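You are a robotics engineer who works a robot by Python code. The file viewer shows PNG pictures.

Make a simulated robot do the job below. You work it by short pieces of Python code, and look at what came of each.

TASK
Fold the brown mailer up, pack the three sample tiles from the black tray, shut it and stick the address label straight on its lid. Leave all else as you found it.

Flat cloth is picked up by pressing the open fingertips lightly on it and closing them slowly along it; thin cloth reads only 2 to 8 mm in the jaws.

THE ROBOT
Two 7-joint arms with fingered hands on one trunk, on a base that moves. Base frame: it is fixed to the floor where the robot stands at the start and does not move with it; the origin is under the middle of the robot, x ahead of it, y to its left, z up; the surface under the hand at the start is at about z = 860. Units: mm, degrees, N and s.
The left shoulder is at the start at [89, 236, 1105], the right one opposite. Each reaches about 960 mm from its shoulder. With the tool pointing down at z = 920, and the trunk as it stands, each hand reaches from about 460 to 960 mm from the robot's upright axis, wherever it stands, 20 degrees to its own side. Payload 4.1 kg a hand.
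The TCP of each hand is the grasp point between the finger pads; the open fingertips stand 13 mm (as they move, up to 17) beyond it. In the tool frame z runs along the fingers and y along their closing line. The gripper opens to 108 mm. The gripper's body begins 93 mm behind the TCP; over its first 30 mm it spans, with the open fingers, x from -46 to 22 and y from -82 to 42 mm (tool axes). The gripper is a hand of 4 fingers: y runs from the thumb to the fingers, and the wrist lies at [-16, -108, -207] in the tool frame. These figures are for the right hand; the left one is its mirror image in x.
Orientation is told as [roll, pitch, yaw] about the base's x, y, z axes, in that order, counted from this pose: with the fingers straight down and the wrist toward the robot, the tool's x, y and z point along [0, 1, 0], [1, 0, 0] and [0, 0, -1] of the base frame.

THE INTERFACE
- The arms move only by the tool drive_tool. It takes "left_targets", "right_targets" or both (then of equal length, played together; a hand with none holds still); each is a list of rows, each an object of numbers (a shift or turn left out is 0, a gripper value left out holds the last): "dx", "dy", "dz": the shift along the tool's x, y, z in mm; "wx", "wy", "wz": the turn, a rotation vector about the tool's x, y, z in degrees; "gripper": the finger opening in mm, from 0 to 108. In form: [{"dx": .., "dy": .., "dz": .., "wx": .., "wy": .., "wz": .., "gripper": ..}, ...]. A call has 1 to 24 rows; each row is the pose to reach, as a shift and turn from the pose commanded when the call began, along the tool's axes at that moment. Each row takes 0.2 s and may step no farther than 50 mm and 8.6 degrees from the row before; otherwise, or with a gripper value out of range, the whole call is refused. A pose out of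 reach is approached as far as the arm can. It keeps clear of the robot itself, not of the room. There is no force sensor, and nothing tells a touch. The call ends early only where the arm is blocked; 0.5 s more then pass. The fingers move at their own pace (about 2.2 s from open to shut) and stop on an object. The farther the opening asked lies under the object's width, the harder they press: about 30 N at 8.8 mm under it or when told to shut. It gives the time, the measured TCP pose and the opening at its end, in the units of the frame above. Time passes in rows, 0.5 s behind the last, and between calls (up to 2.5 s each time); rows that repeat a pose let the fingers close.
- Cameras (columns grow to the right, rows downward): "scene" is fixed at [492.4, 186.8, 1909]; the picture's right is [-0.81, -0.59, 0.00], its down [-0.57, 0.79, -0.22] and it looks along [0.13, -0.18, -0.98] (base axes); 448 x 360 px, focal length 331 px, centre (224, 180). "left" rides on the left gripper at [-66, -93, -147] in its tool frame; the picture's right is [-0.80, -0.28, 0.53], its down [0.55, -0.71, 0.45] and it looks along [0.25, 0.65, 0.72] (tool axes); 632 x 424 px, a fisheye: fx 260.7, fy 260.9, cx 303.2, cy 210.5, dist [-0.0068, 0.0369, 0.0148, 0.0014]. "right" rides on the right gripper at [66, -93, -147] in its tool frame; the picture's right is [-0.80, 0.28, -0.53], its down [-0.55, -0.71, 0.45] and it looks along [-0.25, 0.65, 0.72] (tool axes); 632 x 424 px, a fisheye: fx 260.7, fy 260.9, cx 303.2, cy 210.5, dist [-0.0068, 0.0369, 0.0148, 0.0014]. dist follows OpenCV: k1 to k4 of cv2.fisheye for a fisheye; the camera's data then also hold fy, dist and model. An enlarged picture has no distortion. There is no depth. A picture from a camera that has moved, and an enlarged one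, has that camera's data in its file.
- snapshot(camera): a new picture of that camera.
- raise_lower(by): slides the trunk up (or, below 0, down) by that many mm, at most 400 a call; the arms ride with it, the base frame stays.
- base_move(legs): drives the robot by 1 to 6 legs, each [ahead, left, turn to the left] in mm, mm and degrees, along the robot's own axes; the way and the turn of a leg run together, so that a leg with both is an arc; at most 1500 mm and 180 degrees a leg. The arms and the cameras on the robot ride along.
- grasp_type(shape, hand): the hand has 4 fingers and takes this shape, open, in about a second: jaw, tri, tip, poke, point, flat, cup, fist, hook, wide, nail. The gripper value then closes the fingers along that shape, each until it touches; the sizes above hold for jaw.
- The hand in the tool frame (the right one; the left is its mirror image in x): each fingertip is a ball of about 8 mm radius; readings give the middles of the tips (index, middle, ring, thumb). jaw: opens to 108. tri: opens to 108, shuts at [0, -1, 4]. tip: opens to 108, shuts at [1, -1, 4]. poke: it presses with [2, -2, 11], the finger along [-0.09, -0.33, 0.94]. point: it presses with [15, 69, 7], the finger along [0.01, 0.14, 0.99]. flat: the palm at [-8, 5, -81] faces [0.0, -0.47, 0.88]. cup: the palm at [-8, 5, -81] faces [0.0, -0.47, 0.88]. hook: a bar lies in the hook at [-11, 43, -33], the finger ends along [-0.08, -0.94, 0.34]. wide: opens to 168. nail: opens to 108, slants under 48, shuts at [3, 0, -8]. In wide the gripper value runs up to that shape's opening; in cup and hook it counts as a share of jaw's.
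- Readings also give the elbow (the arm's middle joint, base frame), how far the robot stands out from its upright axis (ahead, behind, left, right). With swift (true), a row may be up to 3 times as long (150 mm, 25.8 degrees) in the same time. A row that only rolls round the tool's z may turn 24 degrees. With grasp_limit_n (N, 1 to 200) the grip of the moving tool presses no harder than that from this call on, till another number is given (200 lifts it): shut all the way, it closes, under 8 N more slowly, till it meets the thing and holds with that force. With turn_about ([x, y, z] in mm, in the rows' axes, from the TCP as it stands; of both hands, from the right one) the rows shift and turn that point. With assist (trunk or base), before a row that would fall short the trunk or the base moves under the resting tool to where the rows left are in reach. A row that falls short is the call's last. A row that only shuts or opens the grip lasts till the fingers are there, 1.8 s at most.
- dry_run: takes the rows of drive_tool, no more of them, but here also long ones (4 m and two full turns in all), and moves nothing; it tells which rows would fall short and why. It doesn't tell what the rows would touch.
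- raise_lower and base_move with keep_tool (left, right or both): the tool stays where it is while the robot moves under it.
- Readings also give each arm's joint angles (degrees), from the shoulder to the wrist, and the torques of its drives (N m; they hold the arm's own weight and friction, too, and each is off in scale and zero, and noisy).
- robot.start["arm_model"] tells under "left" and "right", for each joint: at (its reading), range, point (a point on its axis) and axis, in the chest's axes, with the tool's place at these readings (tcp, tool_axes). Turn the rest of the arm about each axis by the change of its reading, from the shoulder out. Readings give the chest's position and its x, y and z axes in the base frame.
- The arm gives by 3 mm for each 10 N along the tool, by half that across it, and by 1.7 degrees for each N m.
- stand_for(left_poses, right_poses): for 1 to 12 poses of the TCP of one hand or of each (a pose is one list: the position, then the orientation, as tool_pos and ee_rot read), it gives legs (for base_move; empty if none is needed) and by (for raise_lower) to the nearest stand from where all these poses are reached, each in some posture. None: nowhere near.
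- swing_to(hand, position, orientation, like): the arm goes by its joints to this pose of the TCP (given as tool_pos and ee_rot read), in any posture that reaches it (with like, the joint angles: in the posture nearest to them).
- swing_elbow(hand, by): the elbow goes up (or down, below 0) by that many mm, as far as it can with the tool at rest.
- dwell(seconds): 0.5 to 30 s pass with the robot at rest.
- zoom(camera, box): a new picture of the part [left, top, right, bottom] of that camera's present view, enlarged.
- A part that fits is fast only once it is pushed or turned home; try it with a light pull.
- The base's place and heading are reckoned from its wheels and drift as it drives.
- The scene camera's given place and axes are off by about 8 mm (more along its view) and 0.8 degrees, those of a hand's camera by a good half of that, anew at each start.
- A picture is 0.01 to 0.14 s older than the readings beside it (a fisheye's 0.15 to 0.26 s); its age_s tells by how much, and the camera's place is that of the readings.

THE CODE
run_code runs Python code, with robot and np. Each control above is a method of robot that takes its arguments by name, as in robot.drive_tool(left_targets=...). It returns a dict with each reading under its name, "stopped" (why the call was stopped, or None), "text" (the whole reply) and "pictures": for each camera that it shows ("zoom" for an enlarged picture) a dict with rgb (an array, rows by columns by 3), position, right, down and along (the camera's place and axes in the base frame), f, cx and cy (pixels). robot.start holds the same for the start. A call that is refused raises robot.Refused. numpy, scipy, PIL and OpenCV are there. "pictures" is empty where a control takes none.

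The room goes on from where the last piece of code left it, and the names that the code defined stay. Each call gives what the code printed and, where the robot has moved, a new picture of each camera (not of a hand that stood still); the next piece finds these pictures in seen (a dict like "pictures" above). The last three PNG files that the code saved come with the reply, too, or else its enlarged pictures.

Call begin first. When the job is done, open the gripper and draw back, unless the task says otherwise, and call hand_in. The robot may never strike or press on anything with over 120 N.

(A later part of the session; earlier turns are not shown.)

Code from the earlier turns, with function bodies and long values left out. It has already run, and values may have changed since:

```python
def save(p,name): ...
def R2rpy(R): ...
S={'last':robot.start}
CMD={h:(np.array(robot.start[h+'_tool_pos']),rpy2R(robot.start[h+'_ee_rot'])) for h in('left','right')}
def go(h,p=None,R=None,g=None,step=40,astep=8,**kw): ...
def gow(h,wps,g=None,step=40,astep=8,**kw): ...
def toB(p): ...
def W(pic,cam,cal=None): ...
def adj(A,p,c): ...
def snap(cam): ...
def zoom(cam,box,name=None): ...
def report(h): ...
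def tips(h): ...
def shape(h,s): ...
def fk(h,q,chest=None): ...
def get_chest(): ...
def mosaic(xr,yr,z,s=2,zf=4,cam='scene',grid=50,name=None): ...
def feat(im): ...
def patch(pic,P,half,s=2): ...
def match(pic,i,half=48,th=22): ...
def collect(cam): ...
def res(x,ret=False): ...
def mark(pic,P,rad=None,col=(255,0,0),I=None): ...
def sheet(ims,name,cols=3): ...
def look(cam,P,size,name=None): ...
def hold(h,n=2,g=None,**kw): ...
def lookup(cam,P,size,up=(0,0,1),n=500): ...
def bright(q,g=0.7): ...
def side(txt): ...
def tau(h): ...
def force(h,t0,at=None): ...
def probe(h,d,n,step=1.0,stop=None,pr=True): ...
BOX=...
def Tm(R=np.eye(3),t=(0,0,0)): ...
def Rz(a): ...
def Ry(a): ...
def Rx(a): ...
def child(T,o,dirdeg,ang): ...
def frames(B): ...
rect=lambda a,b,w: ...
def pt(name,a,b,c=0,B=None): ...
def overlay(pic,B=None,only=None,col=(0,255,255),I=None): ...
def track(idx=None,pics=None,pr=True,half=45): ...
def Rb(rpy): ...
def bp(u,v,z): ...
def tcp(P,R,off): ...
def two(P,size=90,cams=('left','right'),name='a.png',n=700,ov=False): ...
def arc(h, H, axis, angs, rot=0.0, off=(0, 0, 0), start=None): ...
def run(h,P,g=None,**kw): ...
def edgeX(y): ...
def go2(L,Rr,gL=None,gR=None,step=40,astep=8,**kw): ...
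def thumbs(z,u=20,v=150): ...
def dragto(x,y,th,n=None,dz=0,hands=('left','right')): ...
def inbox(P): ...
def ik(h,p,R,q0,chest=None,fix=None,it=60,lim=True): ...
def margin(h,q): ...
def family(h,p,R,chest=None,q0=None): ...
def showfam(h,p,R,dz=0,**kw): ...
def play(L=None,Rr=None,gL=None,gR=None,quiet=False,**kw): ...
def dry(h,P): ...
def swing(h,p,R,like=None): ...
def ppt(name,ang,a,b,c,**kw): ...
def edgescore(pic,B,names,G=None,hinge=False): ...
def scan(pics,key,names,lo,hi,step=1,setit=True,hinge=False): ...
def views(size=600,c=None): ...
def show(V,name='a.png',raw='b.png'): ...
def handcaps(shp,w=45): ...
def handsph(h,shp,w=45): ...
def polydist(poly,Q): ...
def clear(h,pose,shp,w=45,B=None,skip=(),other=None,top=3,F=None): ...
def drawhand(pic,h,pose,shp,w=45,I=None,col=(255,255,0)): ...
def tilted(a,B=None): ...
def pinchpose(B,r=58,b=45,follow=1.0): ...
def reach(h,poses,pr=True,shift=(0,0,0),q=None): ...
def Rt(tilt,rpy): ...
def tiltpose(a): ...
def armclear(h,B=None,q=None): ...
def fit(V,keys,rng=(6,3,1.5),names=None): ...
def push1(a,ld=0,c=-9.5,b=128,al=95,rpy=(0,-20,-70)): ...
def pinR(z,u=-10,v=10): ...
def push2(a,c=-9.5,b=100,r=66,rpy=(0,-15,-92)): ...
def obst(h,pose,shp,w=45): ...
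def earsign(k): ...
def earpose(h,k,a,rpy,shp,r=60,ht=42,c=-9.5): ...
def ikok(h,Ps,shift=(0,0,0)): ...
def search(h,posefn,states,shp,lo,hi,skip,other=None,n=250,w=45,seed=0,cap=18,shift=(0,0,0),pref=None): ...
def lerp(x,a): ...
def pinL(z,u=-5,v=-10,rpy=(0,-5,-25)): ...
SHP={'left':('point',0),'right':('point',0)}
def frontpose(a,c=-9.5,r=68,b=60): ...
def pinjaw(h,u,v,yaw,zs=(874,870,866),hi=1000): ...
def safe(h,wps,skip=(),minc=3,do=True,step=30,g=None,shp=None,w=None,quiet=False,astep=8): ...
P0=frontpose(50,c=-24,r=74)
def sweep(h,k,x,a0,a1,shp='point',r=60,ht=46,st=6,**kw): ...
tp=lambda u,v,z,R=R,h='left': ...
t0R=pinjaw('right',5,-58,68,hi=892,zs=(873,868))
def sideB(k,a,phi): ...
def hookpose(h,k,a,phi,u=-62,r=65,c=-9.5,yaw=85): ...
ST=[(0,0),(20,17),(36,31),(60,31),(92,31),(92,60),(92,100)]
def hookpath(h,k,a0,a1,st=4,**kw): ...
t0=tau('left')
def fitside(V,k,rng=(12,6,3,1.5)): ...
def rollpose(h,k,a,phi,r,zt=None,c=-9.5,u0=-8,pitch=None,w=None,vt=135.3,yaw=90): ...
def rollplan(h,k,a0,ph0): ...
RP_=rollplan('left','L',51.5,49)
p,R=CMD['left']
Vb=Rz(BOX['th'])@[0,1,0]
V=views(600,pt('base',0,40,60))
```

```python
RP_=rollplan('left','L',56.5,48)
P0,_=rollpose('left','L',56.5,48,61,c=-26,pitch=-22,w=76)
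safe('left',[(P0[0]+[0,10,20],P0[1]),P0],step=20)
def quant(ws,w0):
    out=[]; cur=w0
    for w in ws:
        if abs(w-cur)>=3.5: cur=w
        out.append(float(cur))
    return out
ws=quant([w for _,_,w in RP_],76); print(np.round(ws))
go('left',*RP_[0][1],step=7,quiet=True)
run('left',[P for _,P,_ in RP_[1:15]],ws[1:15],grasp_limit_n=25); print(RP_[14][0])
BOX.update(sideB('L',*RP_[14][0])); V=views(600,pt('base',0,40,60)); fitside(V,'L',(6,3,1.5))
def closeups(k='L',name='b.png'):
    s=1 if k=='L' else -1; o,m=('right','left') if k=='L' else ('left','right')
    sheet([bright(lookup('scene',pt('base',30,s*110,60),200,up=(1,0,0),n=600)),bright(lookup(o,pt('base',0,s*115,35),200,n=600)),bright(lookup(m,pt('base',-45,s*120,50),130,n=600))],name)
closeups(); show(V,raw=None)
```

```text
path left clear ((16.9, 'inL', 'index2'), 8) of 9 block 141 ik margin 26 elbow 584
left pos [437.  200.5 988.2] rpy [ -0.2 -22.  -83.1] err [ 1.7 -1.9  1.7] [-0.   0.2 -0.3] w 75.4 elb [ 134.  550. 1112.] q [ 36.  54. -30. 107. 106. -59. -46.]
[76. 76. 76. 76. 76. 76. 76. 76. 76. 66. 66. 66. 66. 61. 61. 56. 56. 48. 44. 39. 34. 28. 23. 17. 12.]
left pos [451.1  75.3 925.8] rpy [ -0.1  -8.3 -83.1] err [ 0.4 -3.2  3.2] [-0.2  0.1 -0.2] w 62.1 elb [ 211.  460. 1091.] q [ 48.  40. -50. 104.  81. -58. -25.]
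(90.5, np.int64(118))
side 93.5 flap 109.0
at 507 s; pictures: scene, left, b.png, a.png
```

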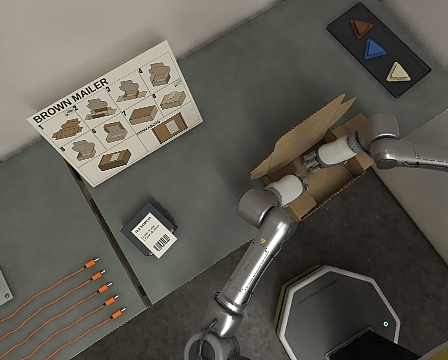

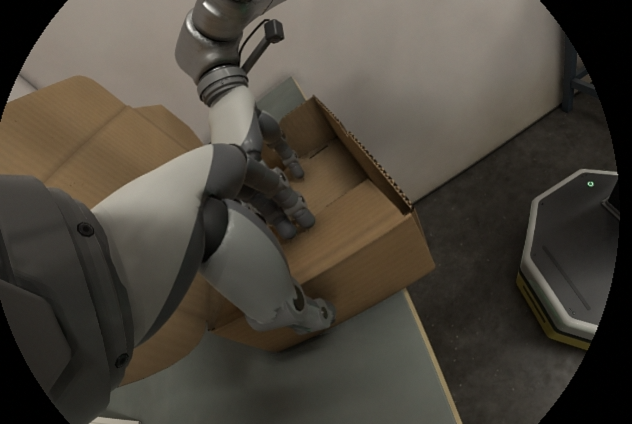

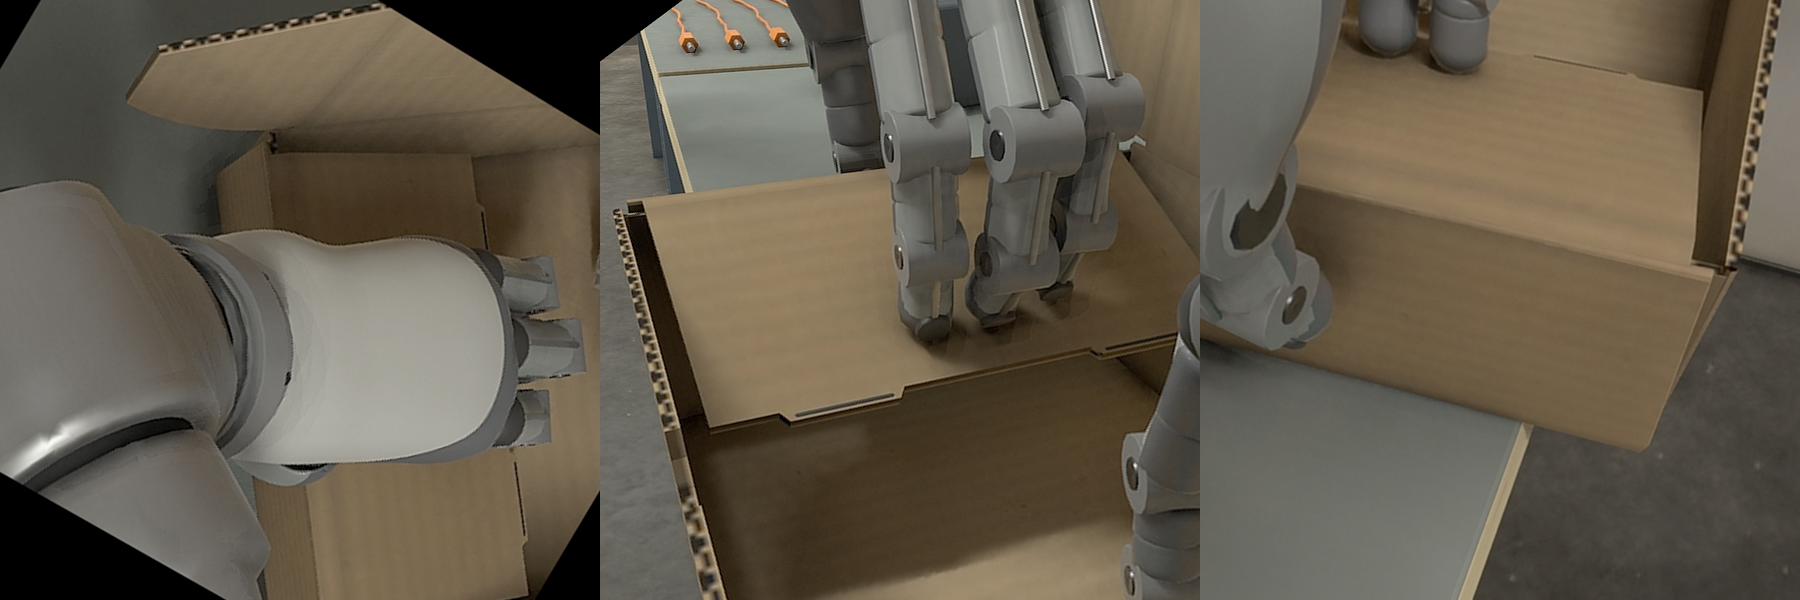

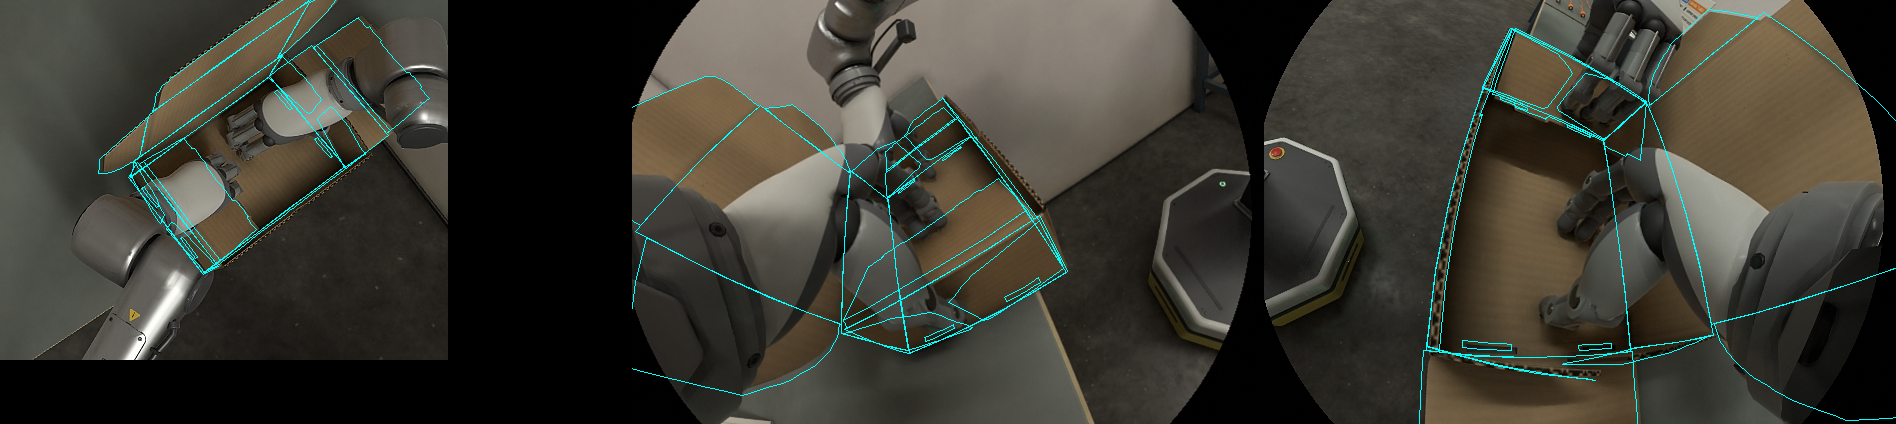

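```python
run('left',[P for _,P,_ in RP_[15:21]],ws[15:21]); print(RP_[20][0],S['last']['left_fingertips'])
z0=bright(lookup('right',pt('base',0,115,35),200,n=600))
run('left',[P for _,P,_ in RP_[21:]],ws[21:]); hold('left',3); print(S['last']['left_fingertips'],inbox(tips('left')))
BOX.update(sideB('L',90,175)); V=views(600,pt('base',0,40,60)); closeups(); save(z0,'c.png'); show(V,raw=None)
```

```text
left pos [451.6  87.2 902.3] rpy [ -0.2   3.2 -83. ] err [ 2.2 -2.3  1.2] [ 0.1  0.2 -0.1] w 39.1 elb [ 227.  446. 1104.] q [ 52.  39. -55. 103.  75. -64. -20.]
(90.5, np.int64(154)) [[-9.8, 27.3, 3.7], [9.8, 28.5, 3.8], [26.7, 24.8, -0.4], [0.7, -22.7, 2.1]]
left pos [450.   96.1 897.6] rpy [  0.2   6.2 -82.9] err [ 1.9 -4.   3.1] [-0.1 -0.2 -0. ] w 28.0 elb [ 229.  446. 1112.] q [ 52.  39. -57. 103.  74. -66. -19.]
left pos [450.   96.3 897.6] rpy [  0.2   6.1 -82.9] err [ 1.9 -3.8  3.1] [-0.2 -0.2 -0. ] w 26.9 elb [ 229.  446. 1112.] q [ 52.  39. -57. 103.  74. -66. -19.]
[[-9.2, 21.4, 4.3], [9.0, 21.9, 4.4], [27.1, 20.9, -1.1], [-0.5, -14.3, 1.0]] [[-15.8  96.3 891. ]
 [  2.4  95.8 890.9]
 [ 20.5  96.2 896.6]
 [ -7.1 131.5 898.1]]
at 513 s; pictures: scene, left, b.png, c.png, a.png
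```

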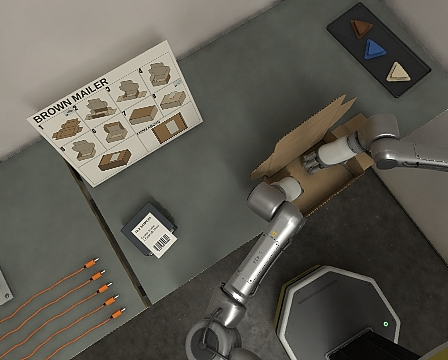

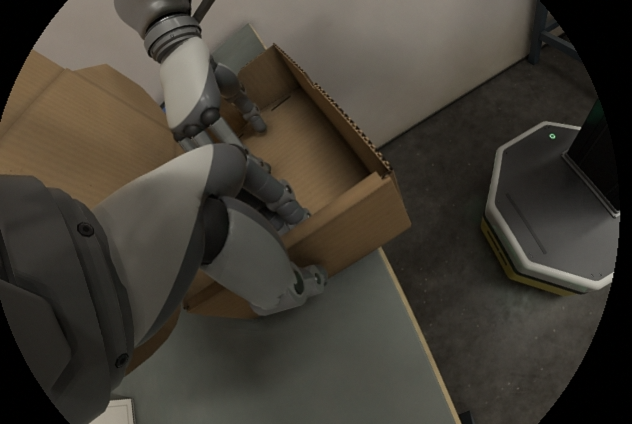

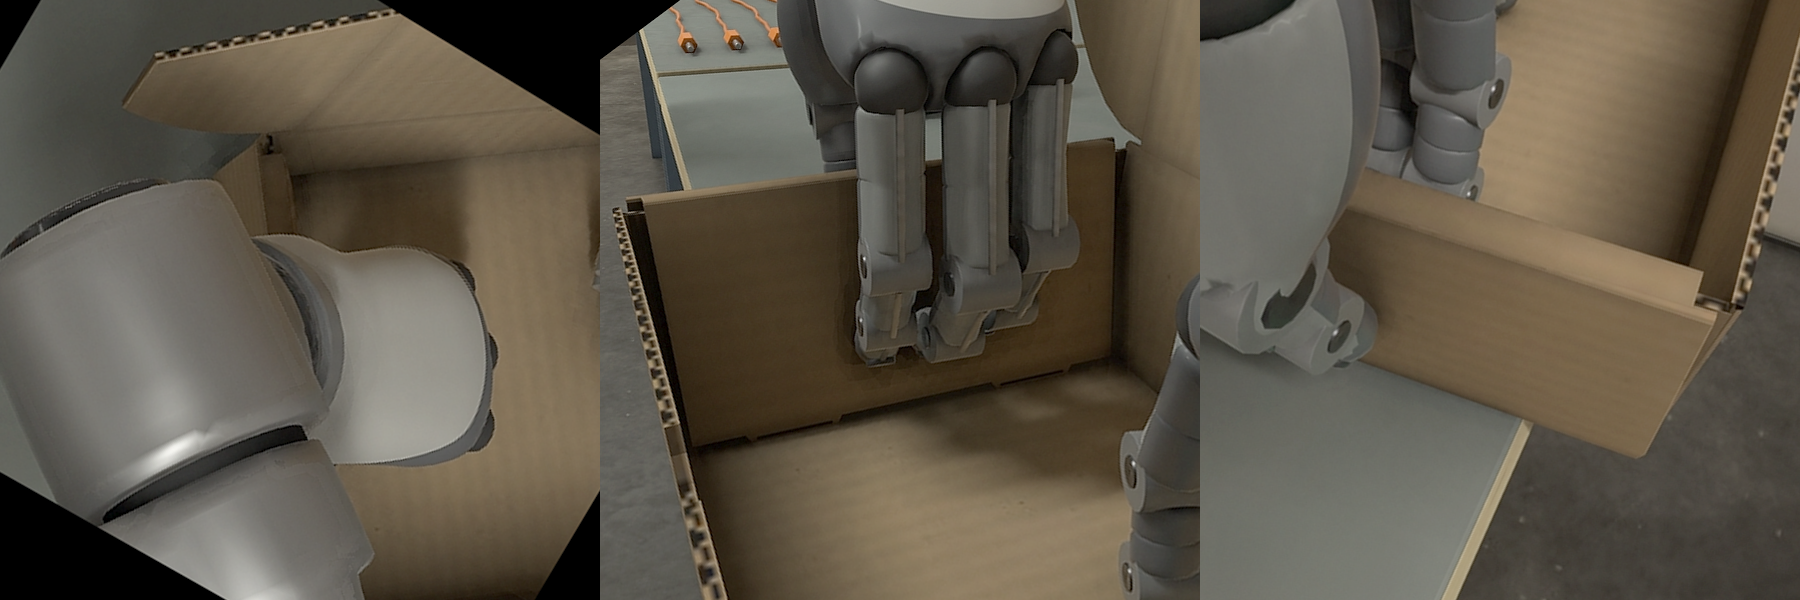

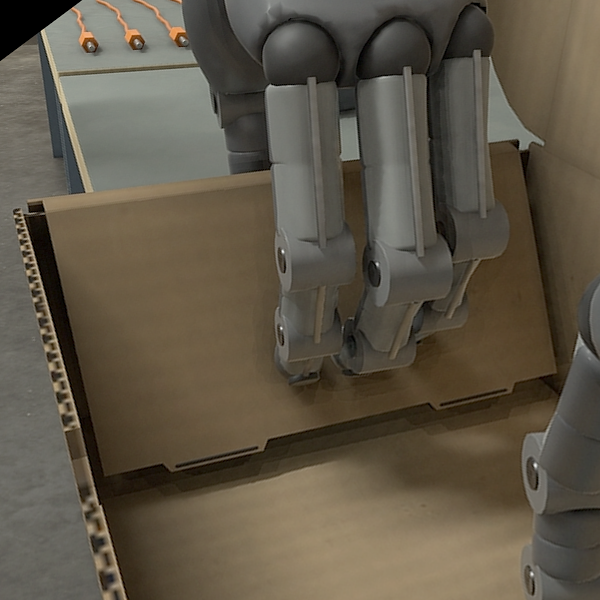

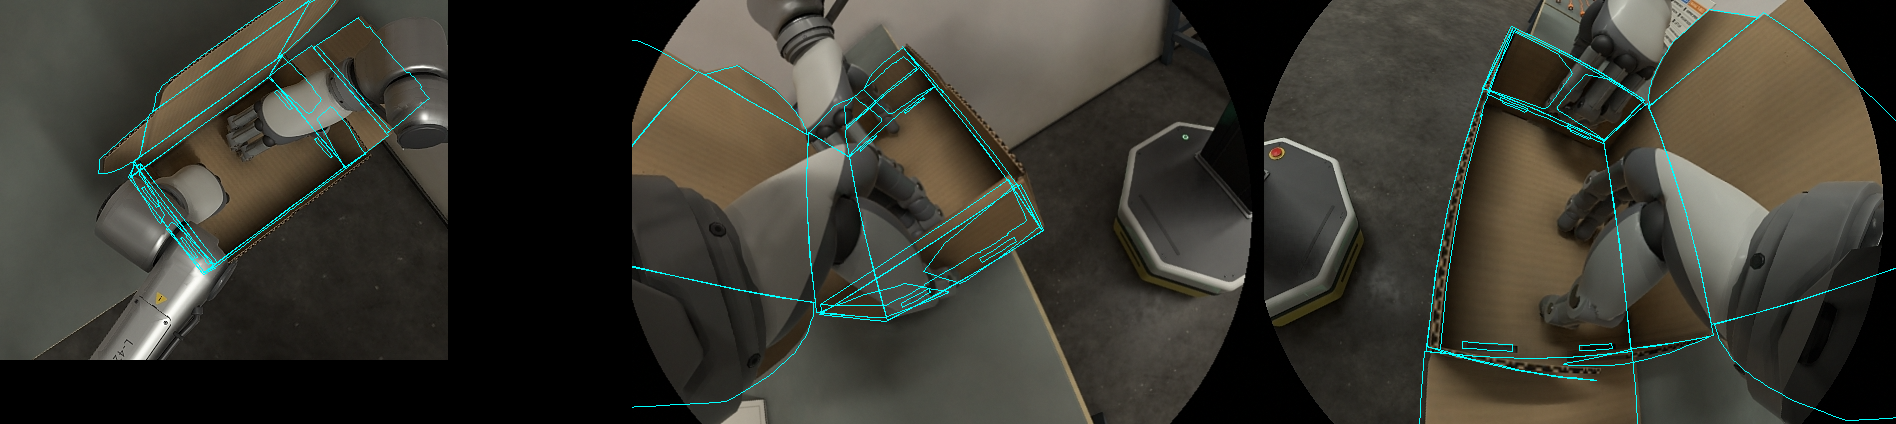

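```python
za=bright(lookup('right',pt('base',-43,105,5),70,n=800),0.5); zb=bright(lookup('right',pt('base',43,105,5),70,n=800),0.5)
sheet([za,zb],'a.png')
zc=bright(lookup('right',pt('base',-75,120,75),50,n=800),0.6); zd=bright(lookup('left',pt('base',-75,120,75),50,n=800),0.6)
sheet([zc,zd],'b.png')
print(force('left',t0),force('right',t0R))
```

```text
[  4.8 -10.5   0.3] [-0.1  1.  11.2]
at 514 s; pictures: a.png, b.png
```

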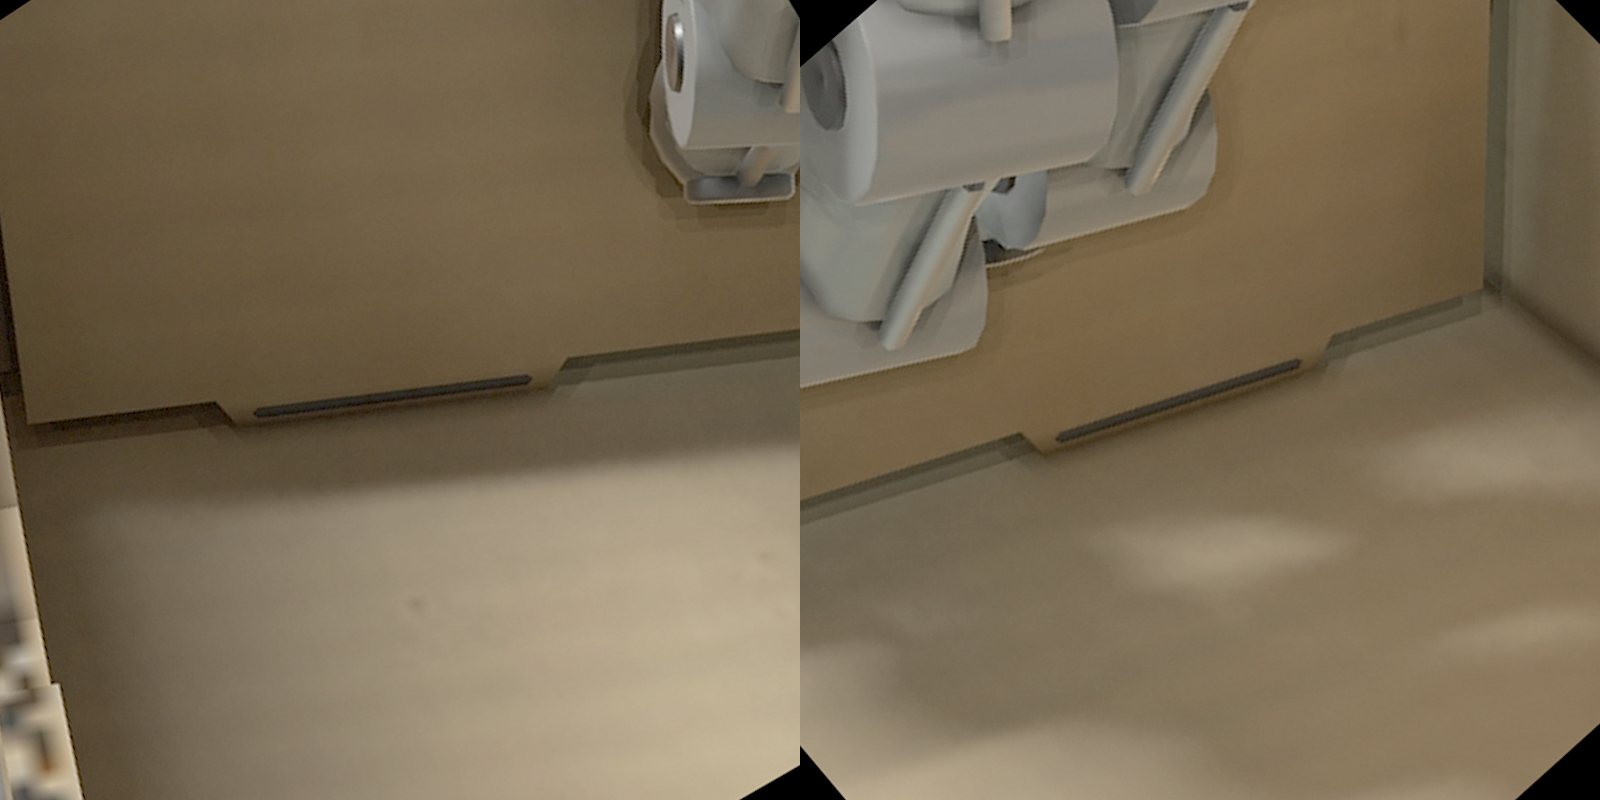

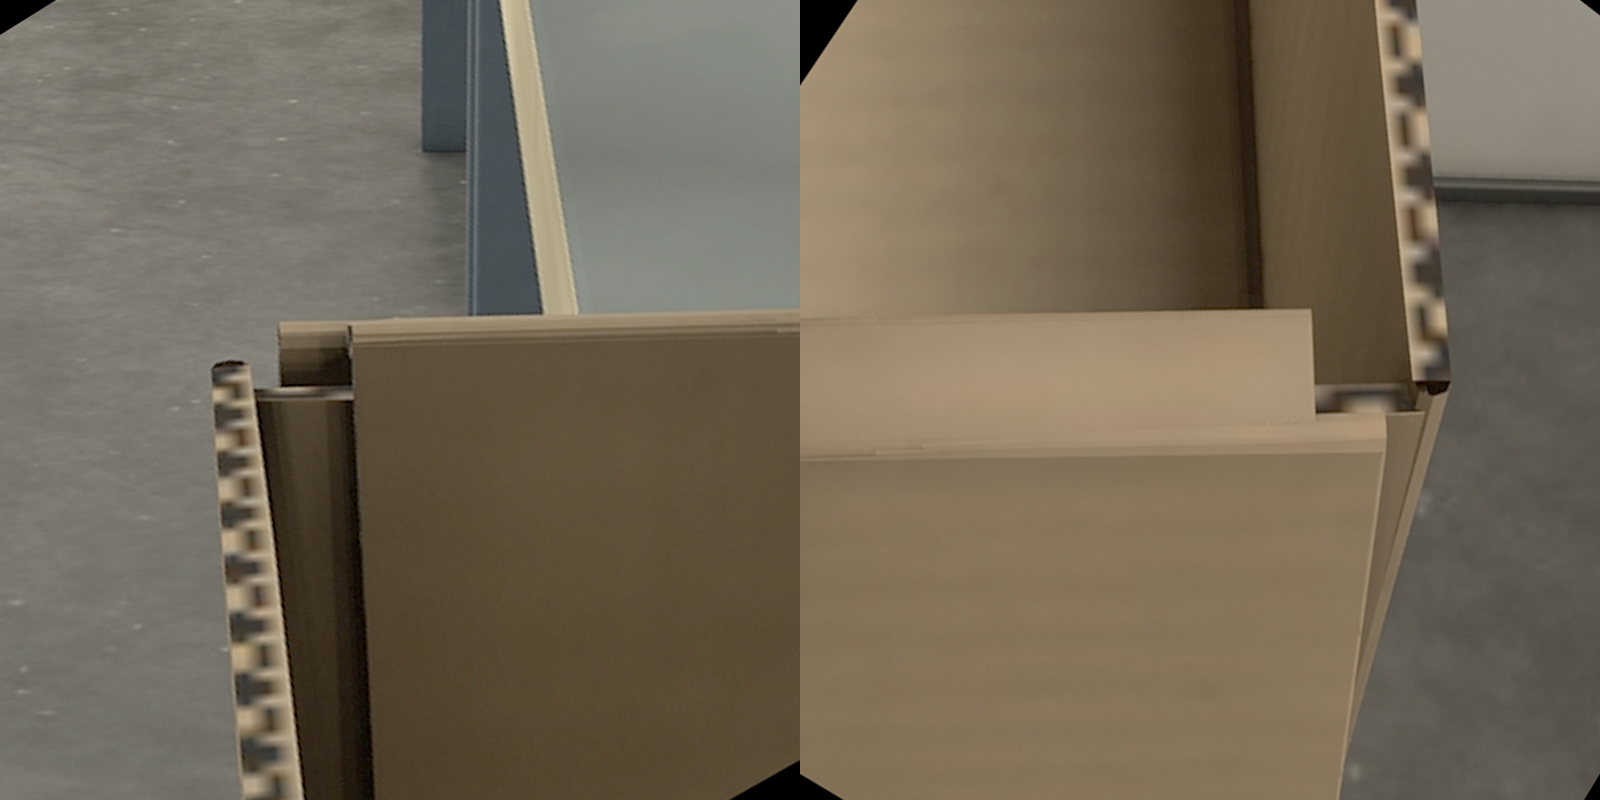

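```python
go('left',CMD['left'][0]+[0,0,-8],step=3,quiet=True)
hold('left',4,0,grasp_limit_n=45); print(S['last']['left_fingertips'],inbox(tips('left'))); print(force('left',t0),force('right',t0R))
robot.dwell(seconds=1); closeups()
```

```text
left pos [448.8  99.4 890.6] rpy [  0.4   6.3 -82.6] err [ 0.7 -0.7  4.1] [ 0.  -0.4  0.2] w 11.9 elb [ 227.  444. 1107.] q [ 52.  39. -57. 102.  74. -66. -19.]
[[-9.9, 11.4, 2.8], [8.4, 11.5, 3.0], [27.1, 11.9, -0.9], [-1.2, -9.5, 0.8]] [[-17.2 109.3 886.5]
 [  1.1 109.3 886.4]
 [ 19.7 108.5 890.4]
 [ -8.7 129.9 890.8]]
[ 4.  -0.9  6.8] [-0.2 -0.8 10.9]
at 517 s; pictures: scene, left, b.png
```

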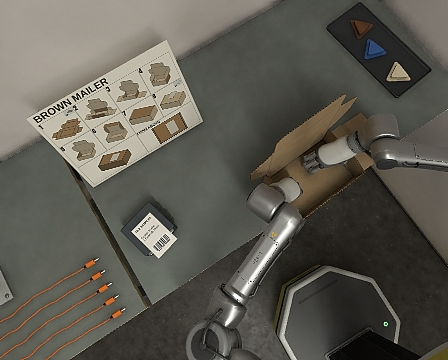

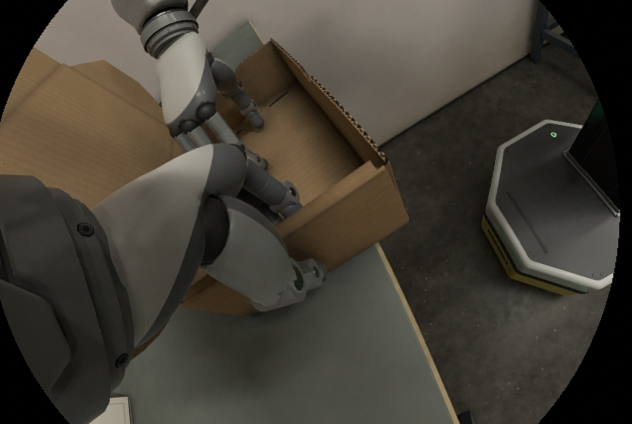

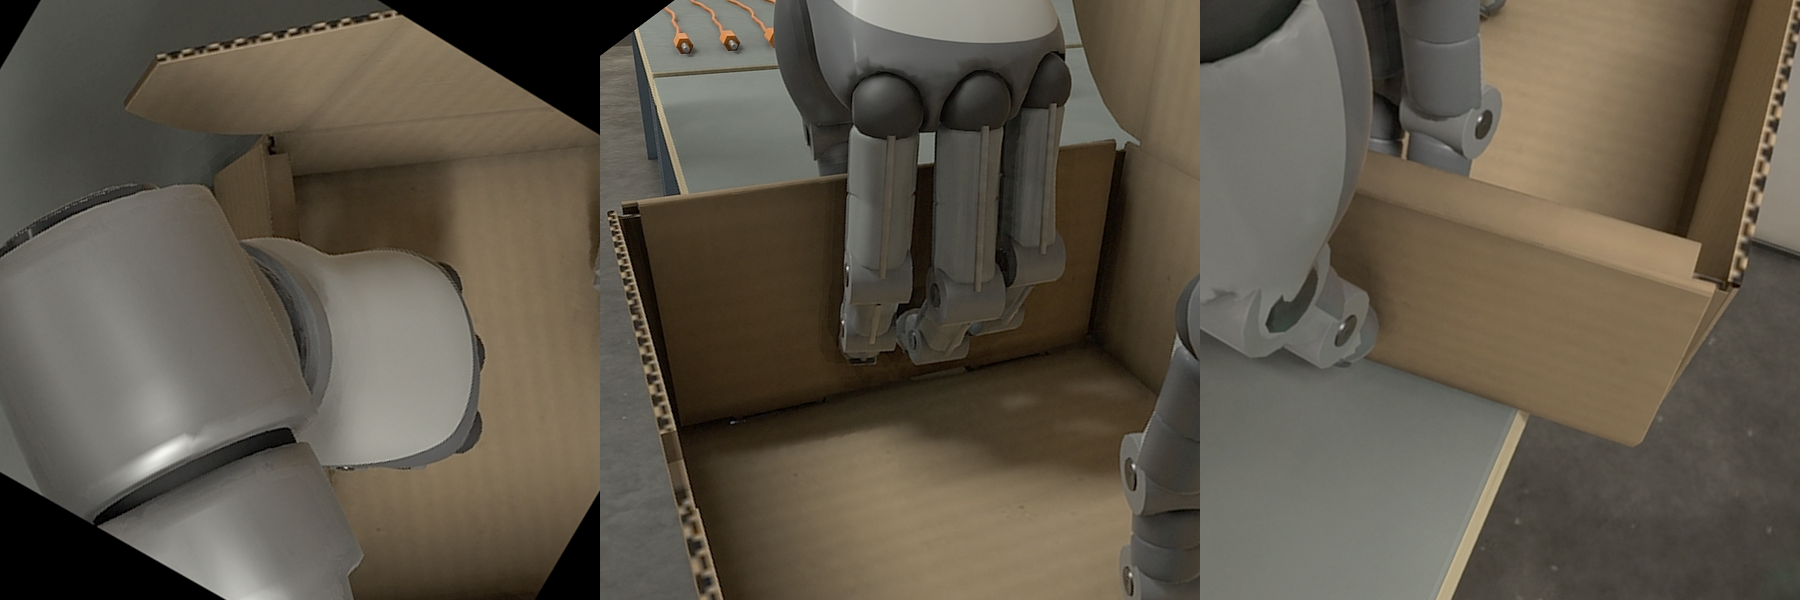

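```python
hold('left',2,20,quiet=True); hold('left',2,45); robot.dwell(seconds=2)
za=bright(lookup('right',pt('base',-43,118,5),70,n=600),0.5); zb=bright(lookup('right',pt('base',43,118,5),70,n=600),0.5); zc=bright(lookup('right',pt('base',0,115,35),220,n=600),0.6)
sheet([za,zb,zc],'a.png'); closeups()
```

```text
left pos [449.3  98.7 888.2] rpy [  0.1   6.4 -82.7] err [ 1.2 -1.3  1.7] [ 0.1 -0.1  0.2] w 44.6 elb [ 226.  447. 1104.] q [ 52.  39. -57. 102.  74. -66. -19.]
at 522 s; pictures: scene, left, a.png, b.png
```

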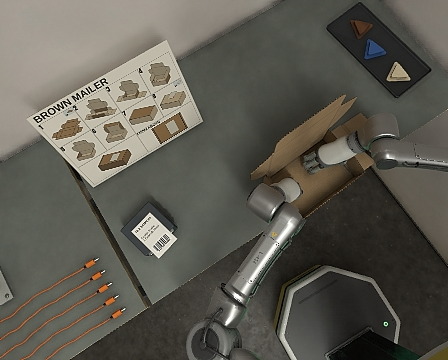

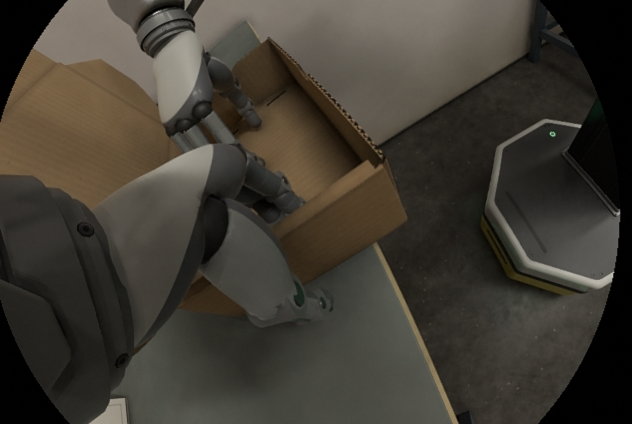

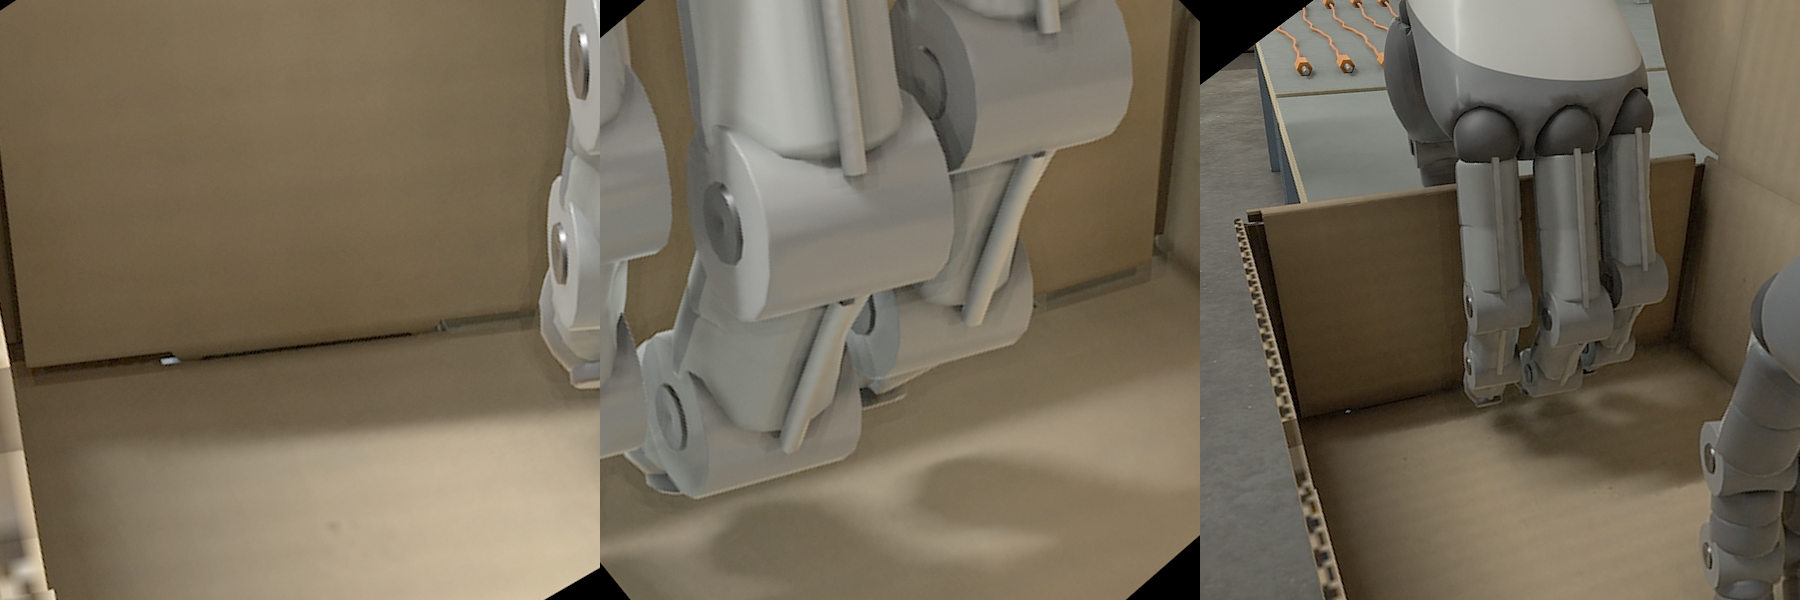

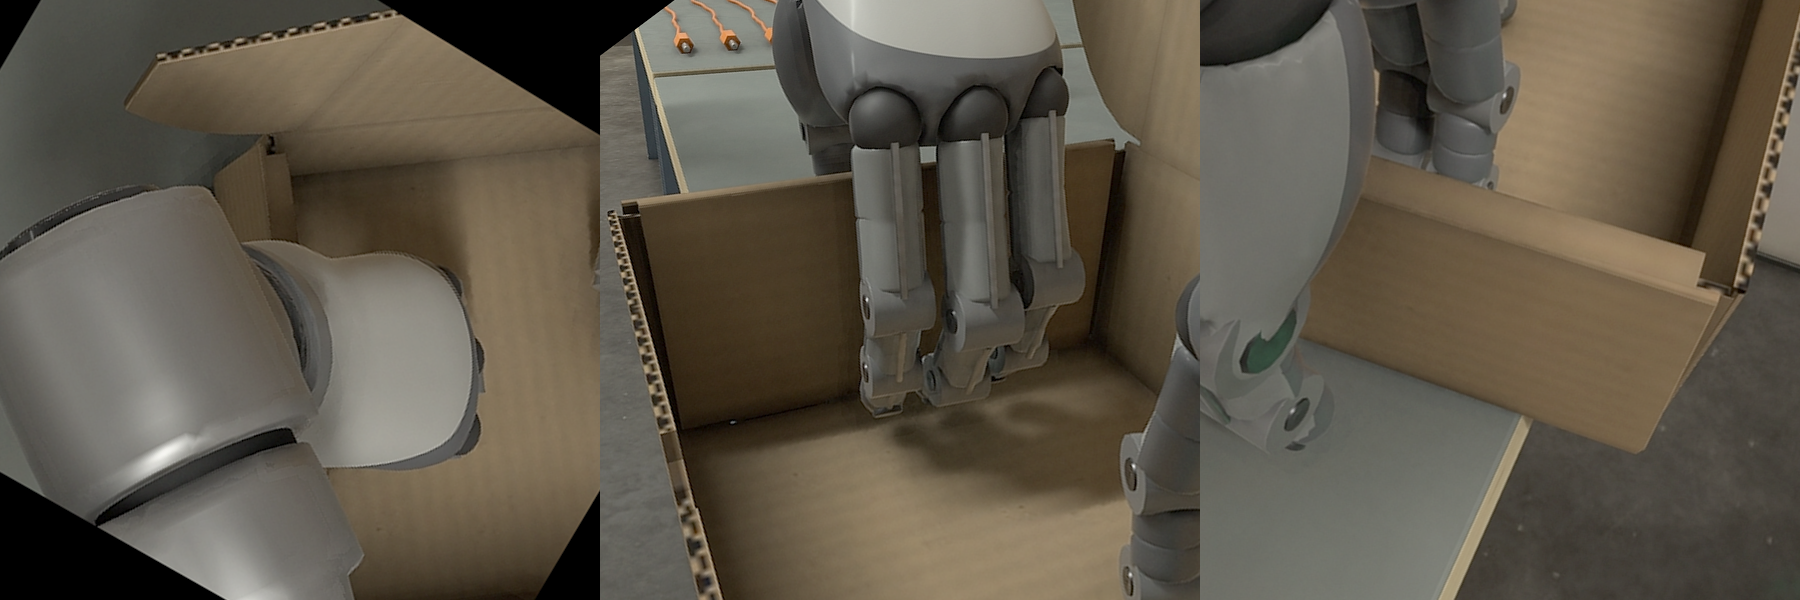

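```python
BOX.update(sideB('L',90,180)); BOX.update(eFL=90,eBL=90,front=87)
p,R=CMD['right']; safe('right',[(p+[0,0,20],R),(p+[0,0,110],R),(bp(-50,-250,975),Rb([0,-15,60]))],skip=[('base',''),('table','')],quiet=True)
go('left',CMD['left'][0]+[0,2,10],quiet=True)
hold('left',3,0,grasp_limit_n=20); print(inbox(tips('left')))
V=views(600,pt('base',0,0,40)); fit(V,['x','y','th','front','back','eFR','eBR'],rng=(4,2))
dragto(466,18,1.0,hands=('left',))
hold('left',2,45,quiet=True)
V=views(600,pt('base',0,0,40)); fit(V,['x','y','th','front','back','eFR','eBR'],rng=(8,4,2)); show(V,raw=None)
```

```text
path right clear ((20.4, 'eFR', 'thumb0'), 1) of 31 block 411 ik margin 36 elbow 535
left pos [448.3 100.  898.2] rpy [  0.    6.4 -82.8] err [ 0.3 -2.   1.7] [0.1 0.  0.1] w 6.8 elb [ 230.  453. 1111.] q [ 52.  40. -56. 103.  74. -66. -19.]
[[-16.7 112.1 893.4]
 [  2.4 112.2 894. ]
 [ 20.9 112.5 897.6]
 [ -9.2 131.3 896.7]]
{'x': 474.0, 'y': -17.1, 'th': 9.5, 'front': 87.5, 'back': 87.2, 'eFR': 82.8, 'eBR': 86.4}
left pos [459.6 137.2 898.9] rpy [  0.    6.1 -91.3] err [ 1.6 -2.5  2.4] [-0.2  0.   0.1] w 6.6 elb [ 228.  464. 1122.] q [ 53.  42. -55.  99.  84. -68. -34.]
{'x': 468.8, 'y': 16.9, 'th': 1.0, 'front': 85.2, 'back': 87.2, 'eFR': 82.3, 'eBR': 87.1}
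at 534 s; pictures: scene, right, left, a.png
```

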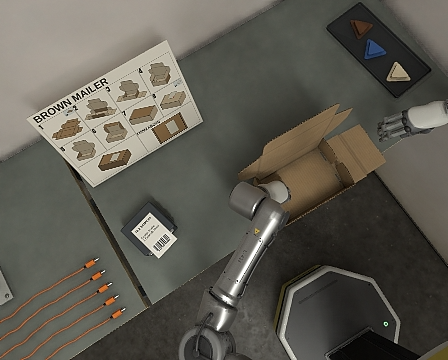

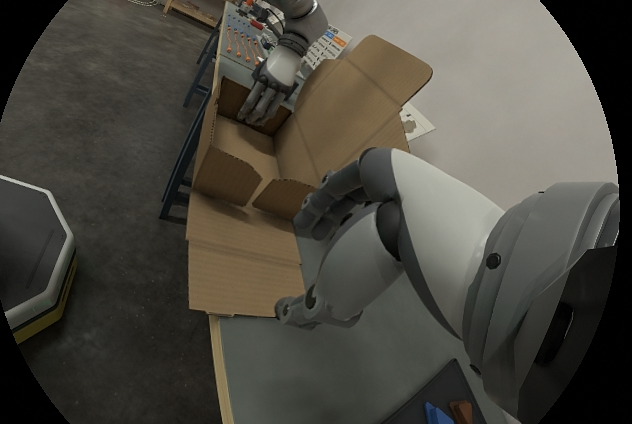

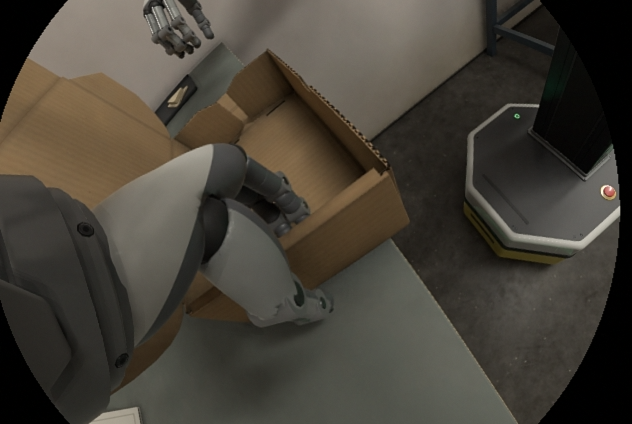

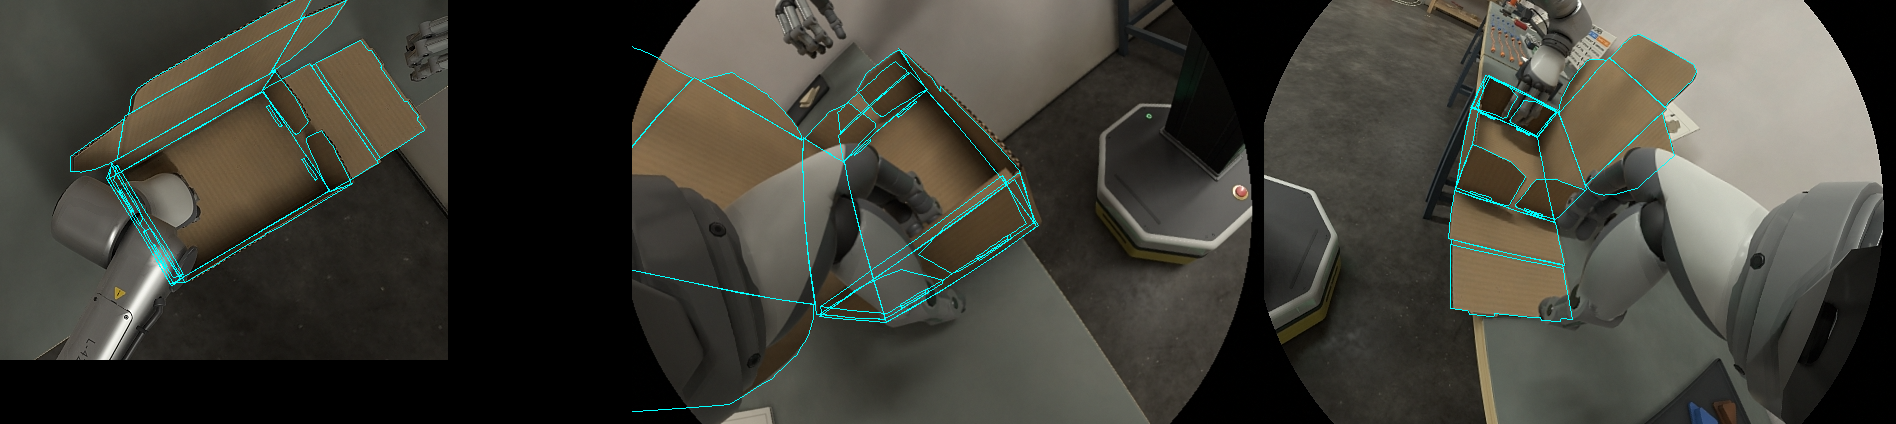

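```python
SHP['left']=('jaw',45)
p,R=CMD['left']; safe('left',[(p+[0,0,85],R)],quiet=True)
hold('left',1,60,quiet=True); SHP['left']=('jaw',60)
t0L=pinjaw('left',5,54,-68,hi=980,zs=(873,868))
shape('right','nail'); hold('right',3,45,quiet=True); SHP['right']=('nail',45)
V=views(600,pt('base',0,0,40)); fit(V,['x','y','th'],rng=(3,1.5))
Ps=[hookpose('right','R',0,0,r=100,c=-13),hookpose('right','R',0,0,c=-13)]+[hookpose('right','R',*s) for s in ST[1:]]
for P,s in zip(Ps,[(0,0)]+ST): print(s,clear('right',P,'nail',45,sideB('R',*s),other=(CMD['left'],)+SHP['left'],top=3,skip=[('inR','thumb2')]),(P[0]+P[1]@[-16,-135,-243]).round())
reach('right',Ps)
```

```text
path left clear ((16.4, 'inL', 'index2'), 1) of 9 block 193 ik margin 41 elbow 471
path left clear ((7.8, 'inL', 'thumb0'), 17) of 18 block 215 ik margin 37 elbow 466
873 [-1.5  1.5  4.5] 868 [-3.3  1.7 12.1] 
left pos [473.   69.1 876.7] rpy [ -0.3  -0.1 -67.2] err [ 0.2 -1.9  8.7] [-0.2  0.2 -0.2] w 60.1 elb [ 217.  433. 1077.] q [ 48.  36. -57. 100.  62. -57.  -3.]
right nail [[0.2, 59.0, 3.8], [-9.4, -4.0, -47.2], [-27.9, -8.4, -55.6], [-6.7, -59.9, 2.0]] 102.4
{'x': 468.8, 'y': 16.5, 'th': 1.1}
(0, 0) [(5.5, 'inR', 'index2'), (10.8, 'table', 'thumb2'), (36.6, 'spR', 'index1')] [ 414. -498. 1007.]
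(0, 0) [(4.5, 'inR', 'thumb1'), (8.9, 'table', 'thumb2'), (9.0, 'spR', 'index2')] [ 413. -463. 1007.]
(20, 17) [(9.9, 'inR', 'thumb1'), (40.7, 'spR', 'index2'), (44.1, 'sideR', 'index2')] [ 415. -422. 1113.]
(36, 31) [(15.3, 'inR', 'thumb1'), (48.1, 'eFR', 'index2'), (56.2, 'spR', 'thumb2')] [ 416. -360. 1180.]
(60, 31) [(14.5, 'inR', 'middle1'), (56.2, 'spR', 'thumb2'), (58.8, 'eFR', 'index2')] [ 416. -284. 1226.]
(92, 31) [(13.8, 'inR', 'middle1'), (52.8, 'spR', 'thumb1'), (59.1, 'sideR', 'thumb1')] [ 417. -174. 1245.]
(92, 60) [(13.9, 'inR', 'thumb1'), (38.0, 'front', 'index2'), (43.5, 'spR', 'thumb1')] [ 418. -126. 1231.]
(92, 100) [(2.3, 'inR', 'thumb1'), (13.5, 'front', 'thumb1'), (14.5, 'other palm', 'ring0')] [ 419.  -83. 1193.]
    right ok [ 24.  53. -23.  83. 121. -73. -82.] margin 42 j6 elb [  84. -491. 1065.]
    right ok [ 24.  52. -25.  87. 119. -69. -78.] margin 45 j5 elb [  86. -485. 1058.]
    right ok [ 30.  59. -30. 102. 112. -64. -61.] margin 42 j4 elb [  99. -510. 1109.]
    right ok [ 37.  61. -35. 110. 104. -63. -45.] margin 34 j4 elb [ 127. -509. 1140.]
    right ok [ 46.  58. -42. 115.  96. -65. -31.] margin 29 j4 elb [ 167. -486. 1156.]
    right ok [ 55.  49. -51. 116.  84. -68. -16.] margin 28 j4 elb [ 224. -428. 1158.]
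    right ok [ 57.  44. -56. 114.  79. -71. -12.] margin 30 j4 elb [ 243. -396. 1151.]
    right ok [ 58.  39. -62. 109.  73. -73. -10.] margin 35 j4 elb [ 254. -365. 1135.]
at 544 s; pictures: scene, right, left, 973_zoom.png
```

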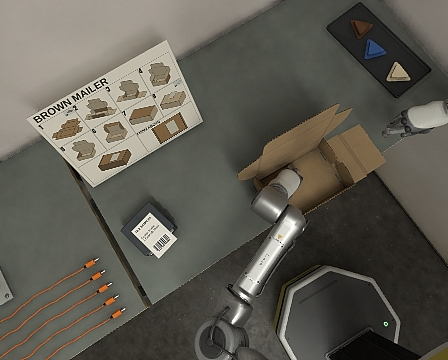

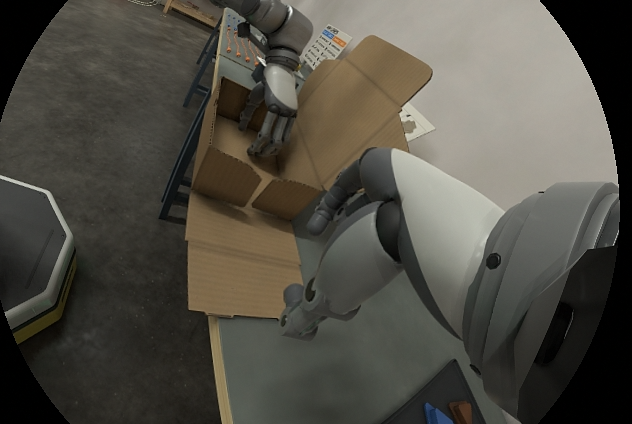

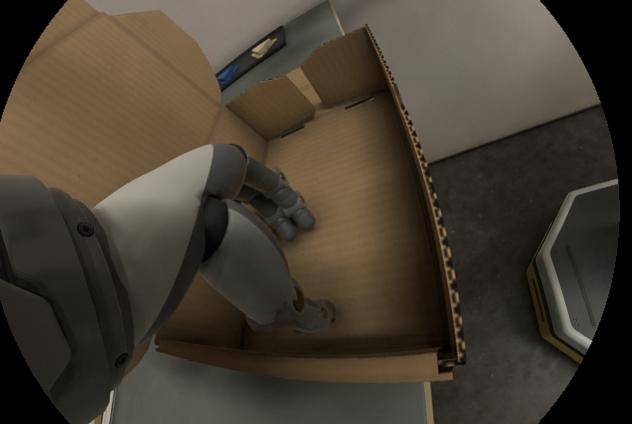

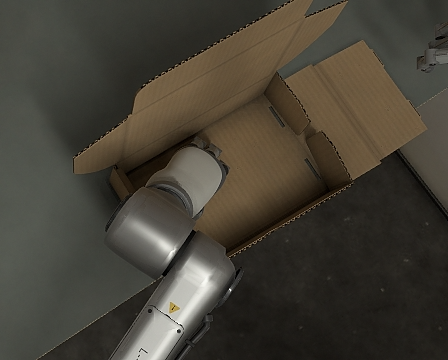

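```python
safe('right',[(Ps[0][0]+[0,0,60],Ps[0][1]),Ps[0]],step=20)
go('right',*Ps[1],step=8); print(inbox(tips('right')))
two(tips('right')[3],size=130,ov=True,cams=('right',),name='c.png')
run('right',hookpath('right','R',0,60))
BOX.update(sideB('R',60,28)); V=views(600,pt('base',0,-40,60)); fitside(V,'R',(6,3,1.5)); show(V)
```

```text
path right clear ((5.5, 'inR', 'index2'), 13) of 14 block 622 ik margin 41 elbow 532
right pos [ 412.8 -264.   860.6] rpy [  0.  -28.2  86.2] err [-0.8  0.1  4.5] [ 0.2 -0.   0. ] w 45.7 elb [  76. -489. 1060.] q [ 23.  53. -22.  85. 120. -73. -81.]
right pos [ 412.6 -229.4  859.1] rpy [  0.  -27.9  86.2] err [-0.3 -0.3  3. ] [-0.1  0.   0. ] w 45.7 elb [  83. -483. 1054.] q [ 23.  51. -23.  89. 117. -69. -77.]
[[ -58.8 -222.5  879.8]
 [ -54.5 -272.9  902.7]
 [ -36.8 -282.   907.8]
 [ -63.  -275.5  852.6]]
right pos [ 416.4 -131.5  997.3] rpy [ 0.1 -5.7 86. ] err [-0.6  0.1  1.9] [ 0.1  0.1 -0.1] w 46.2 elb [ 162. -481. 1143.] q [ 43.  56. -37. 115.  95. -68. -31.]
side 66.75 flap 16.75
at 552 s; pictures: scene, right, c.png, a.png, b.png
```

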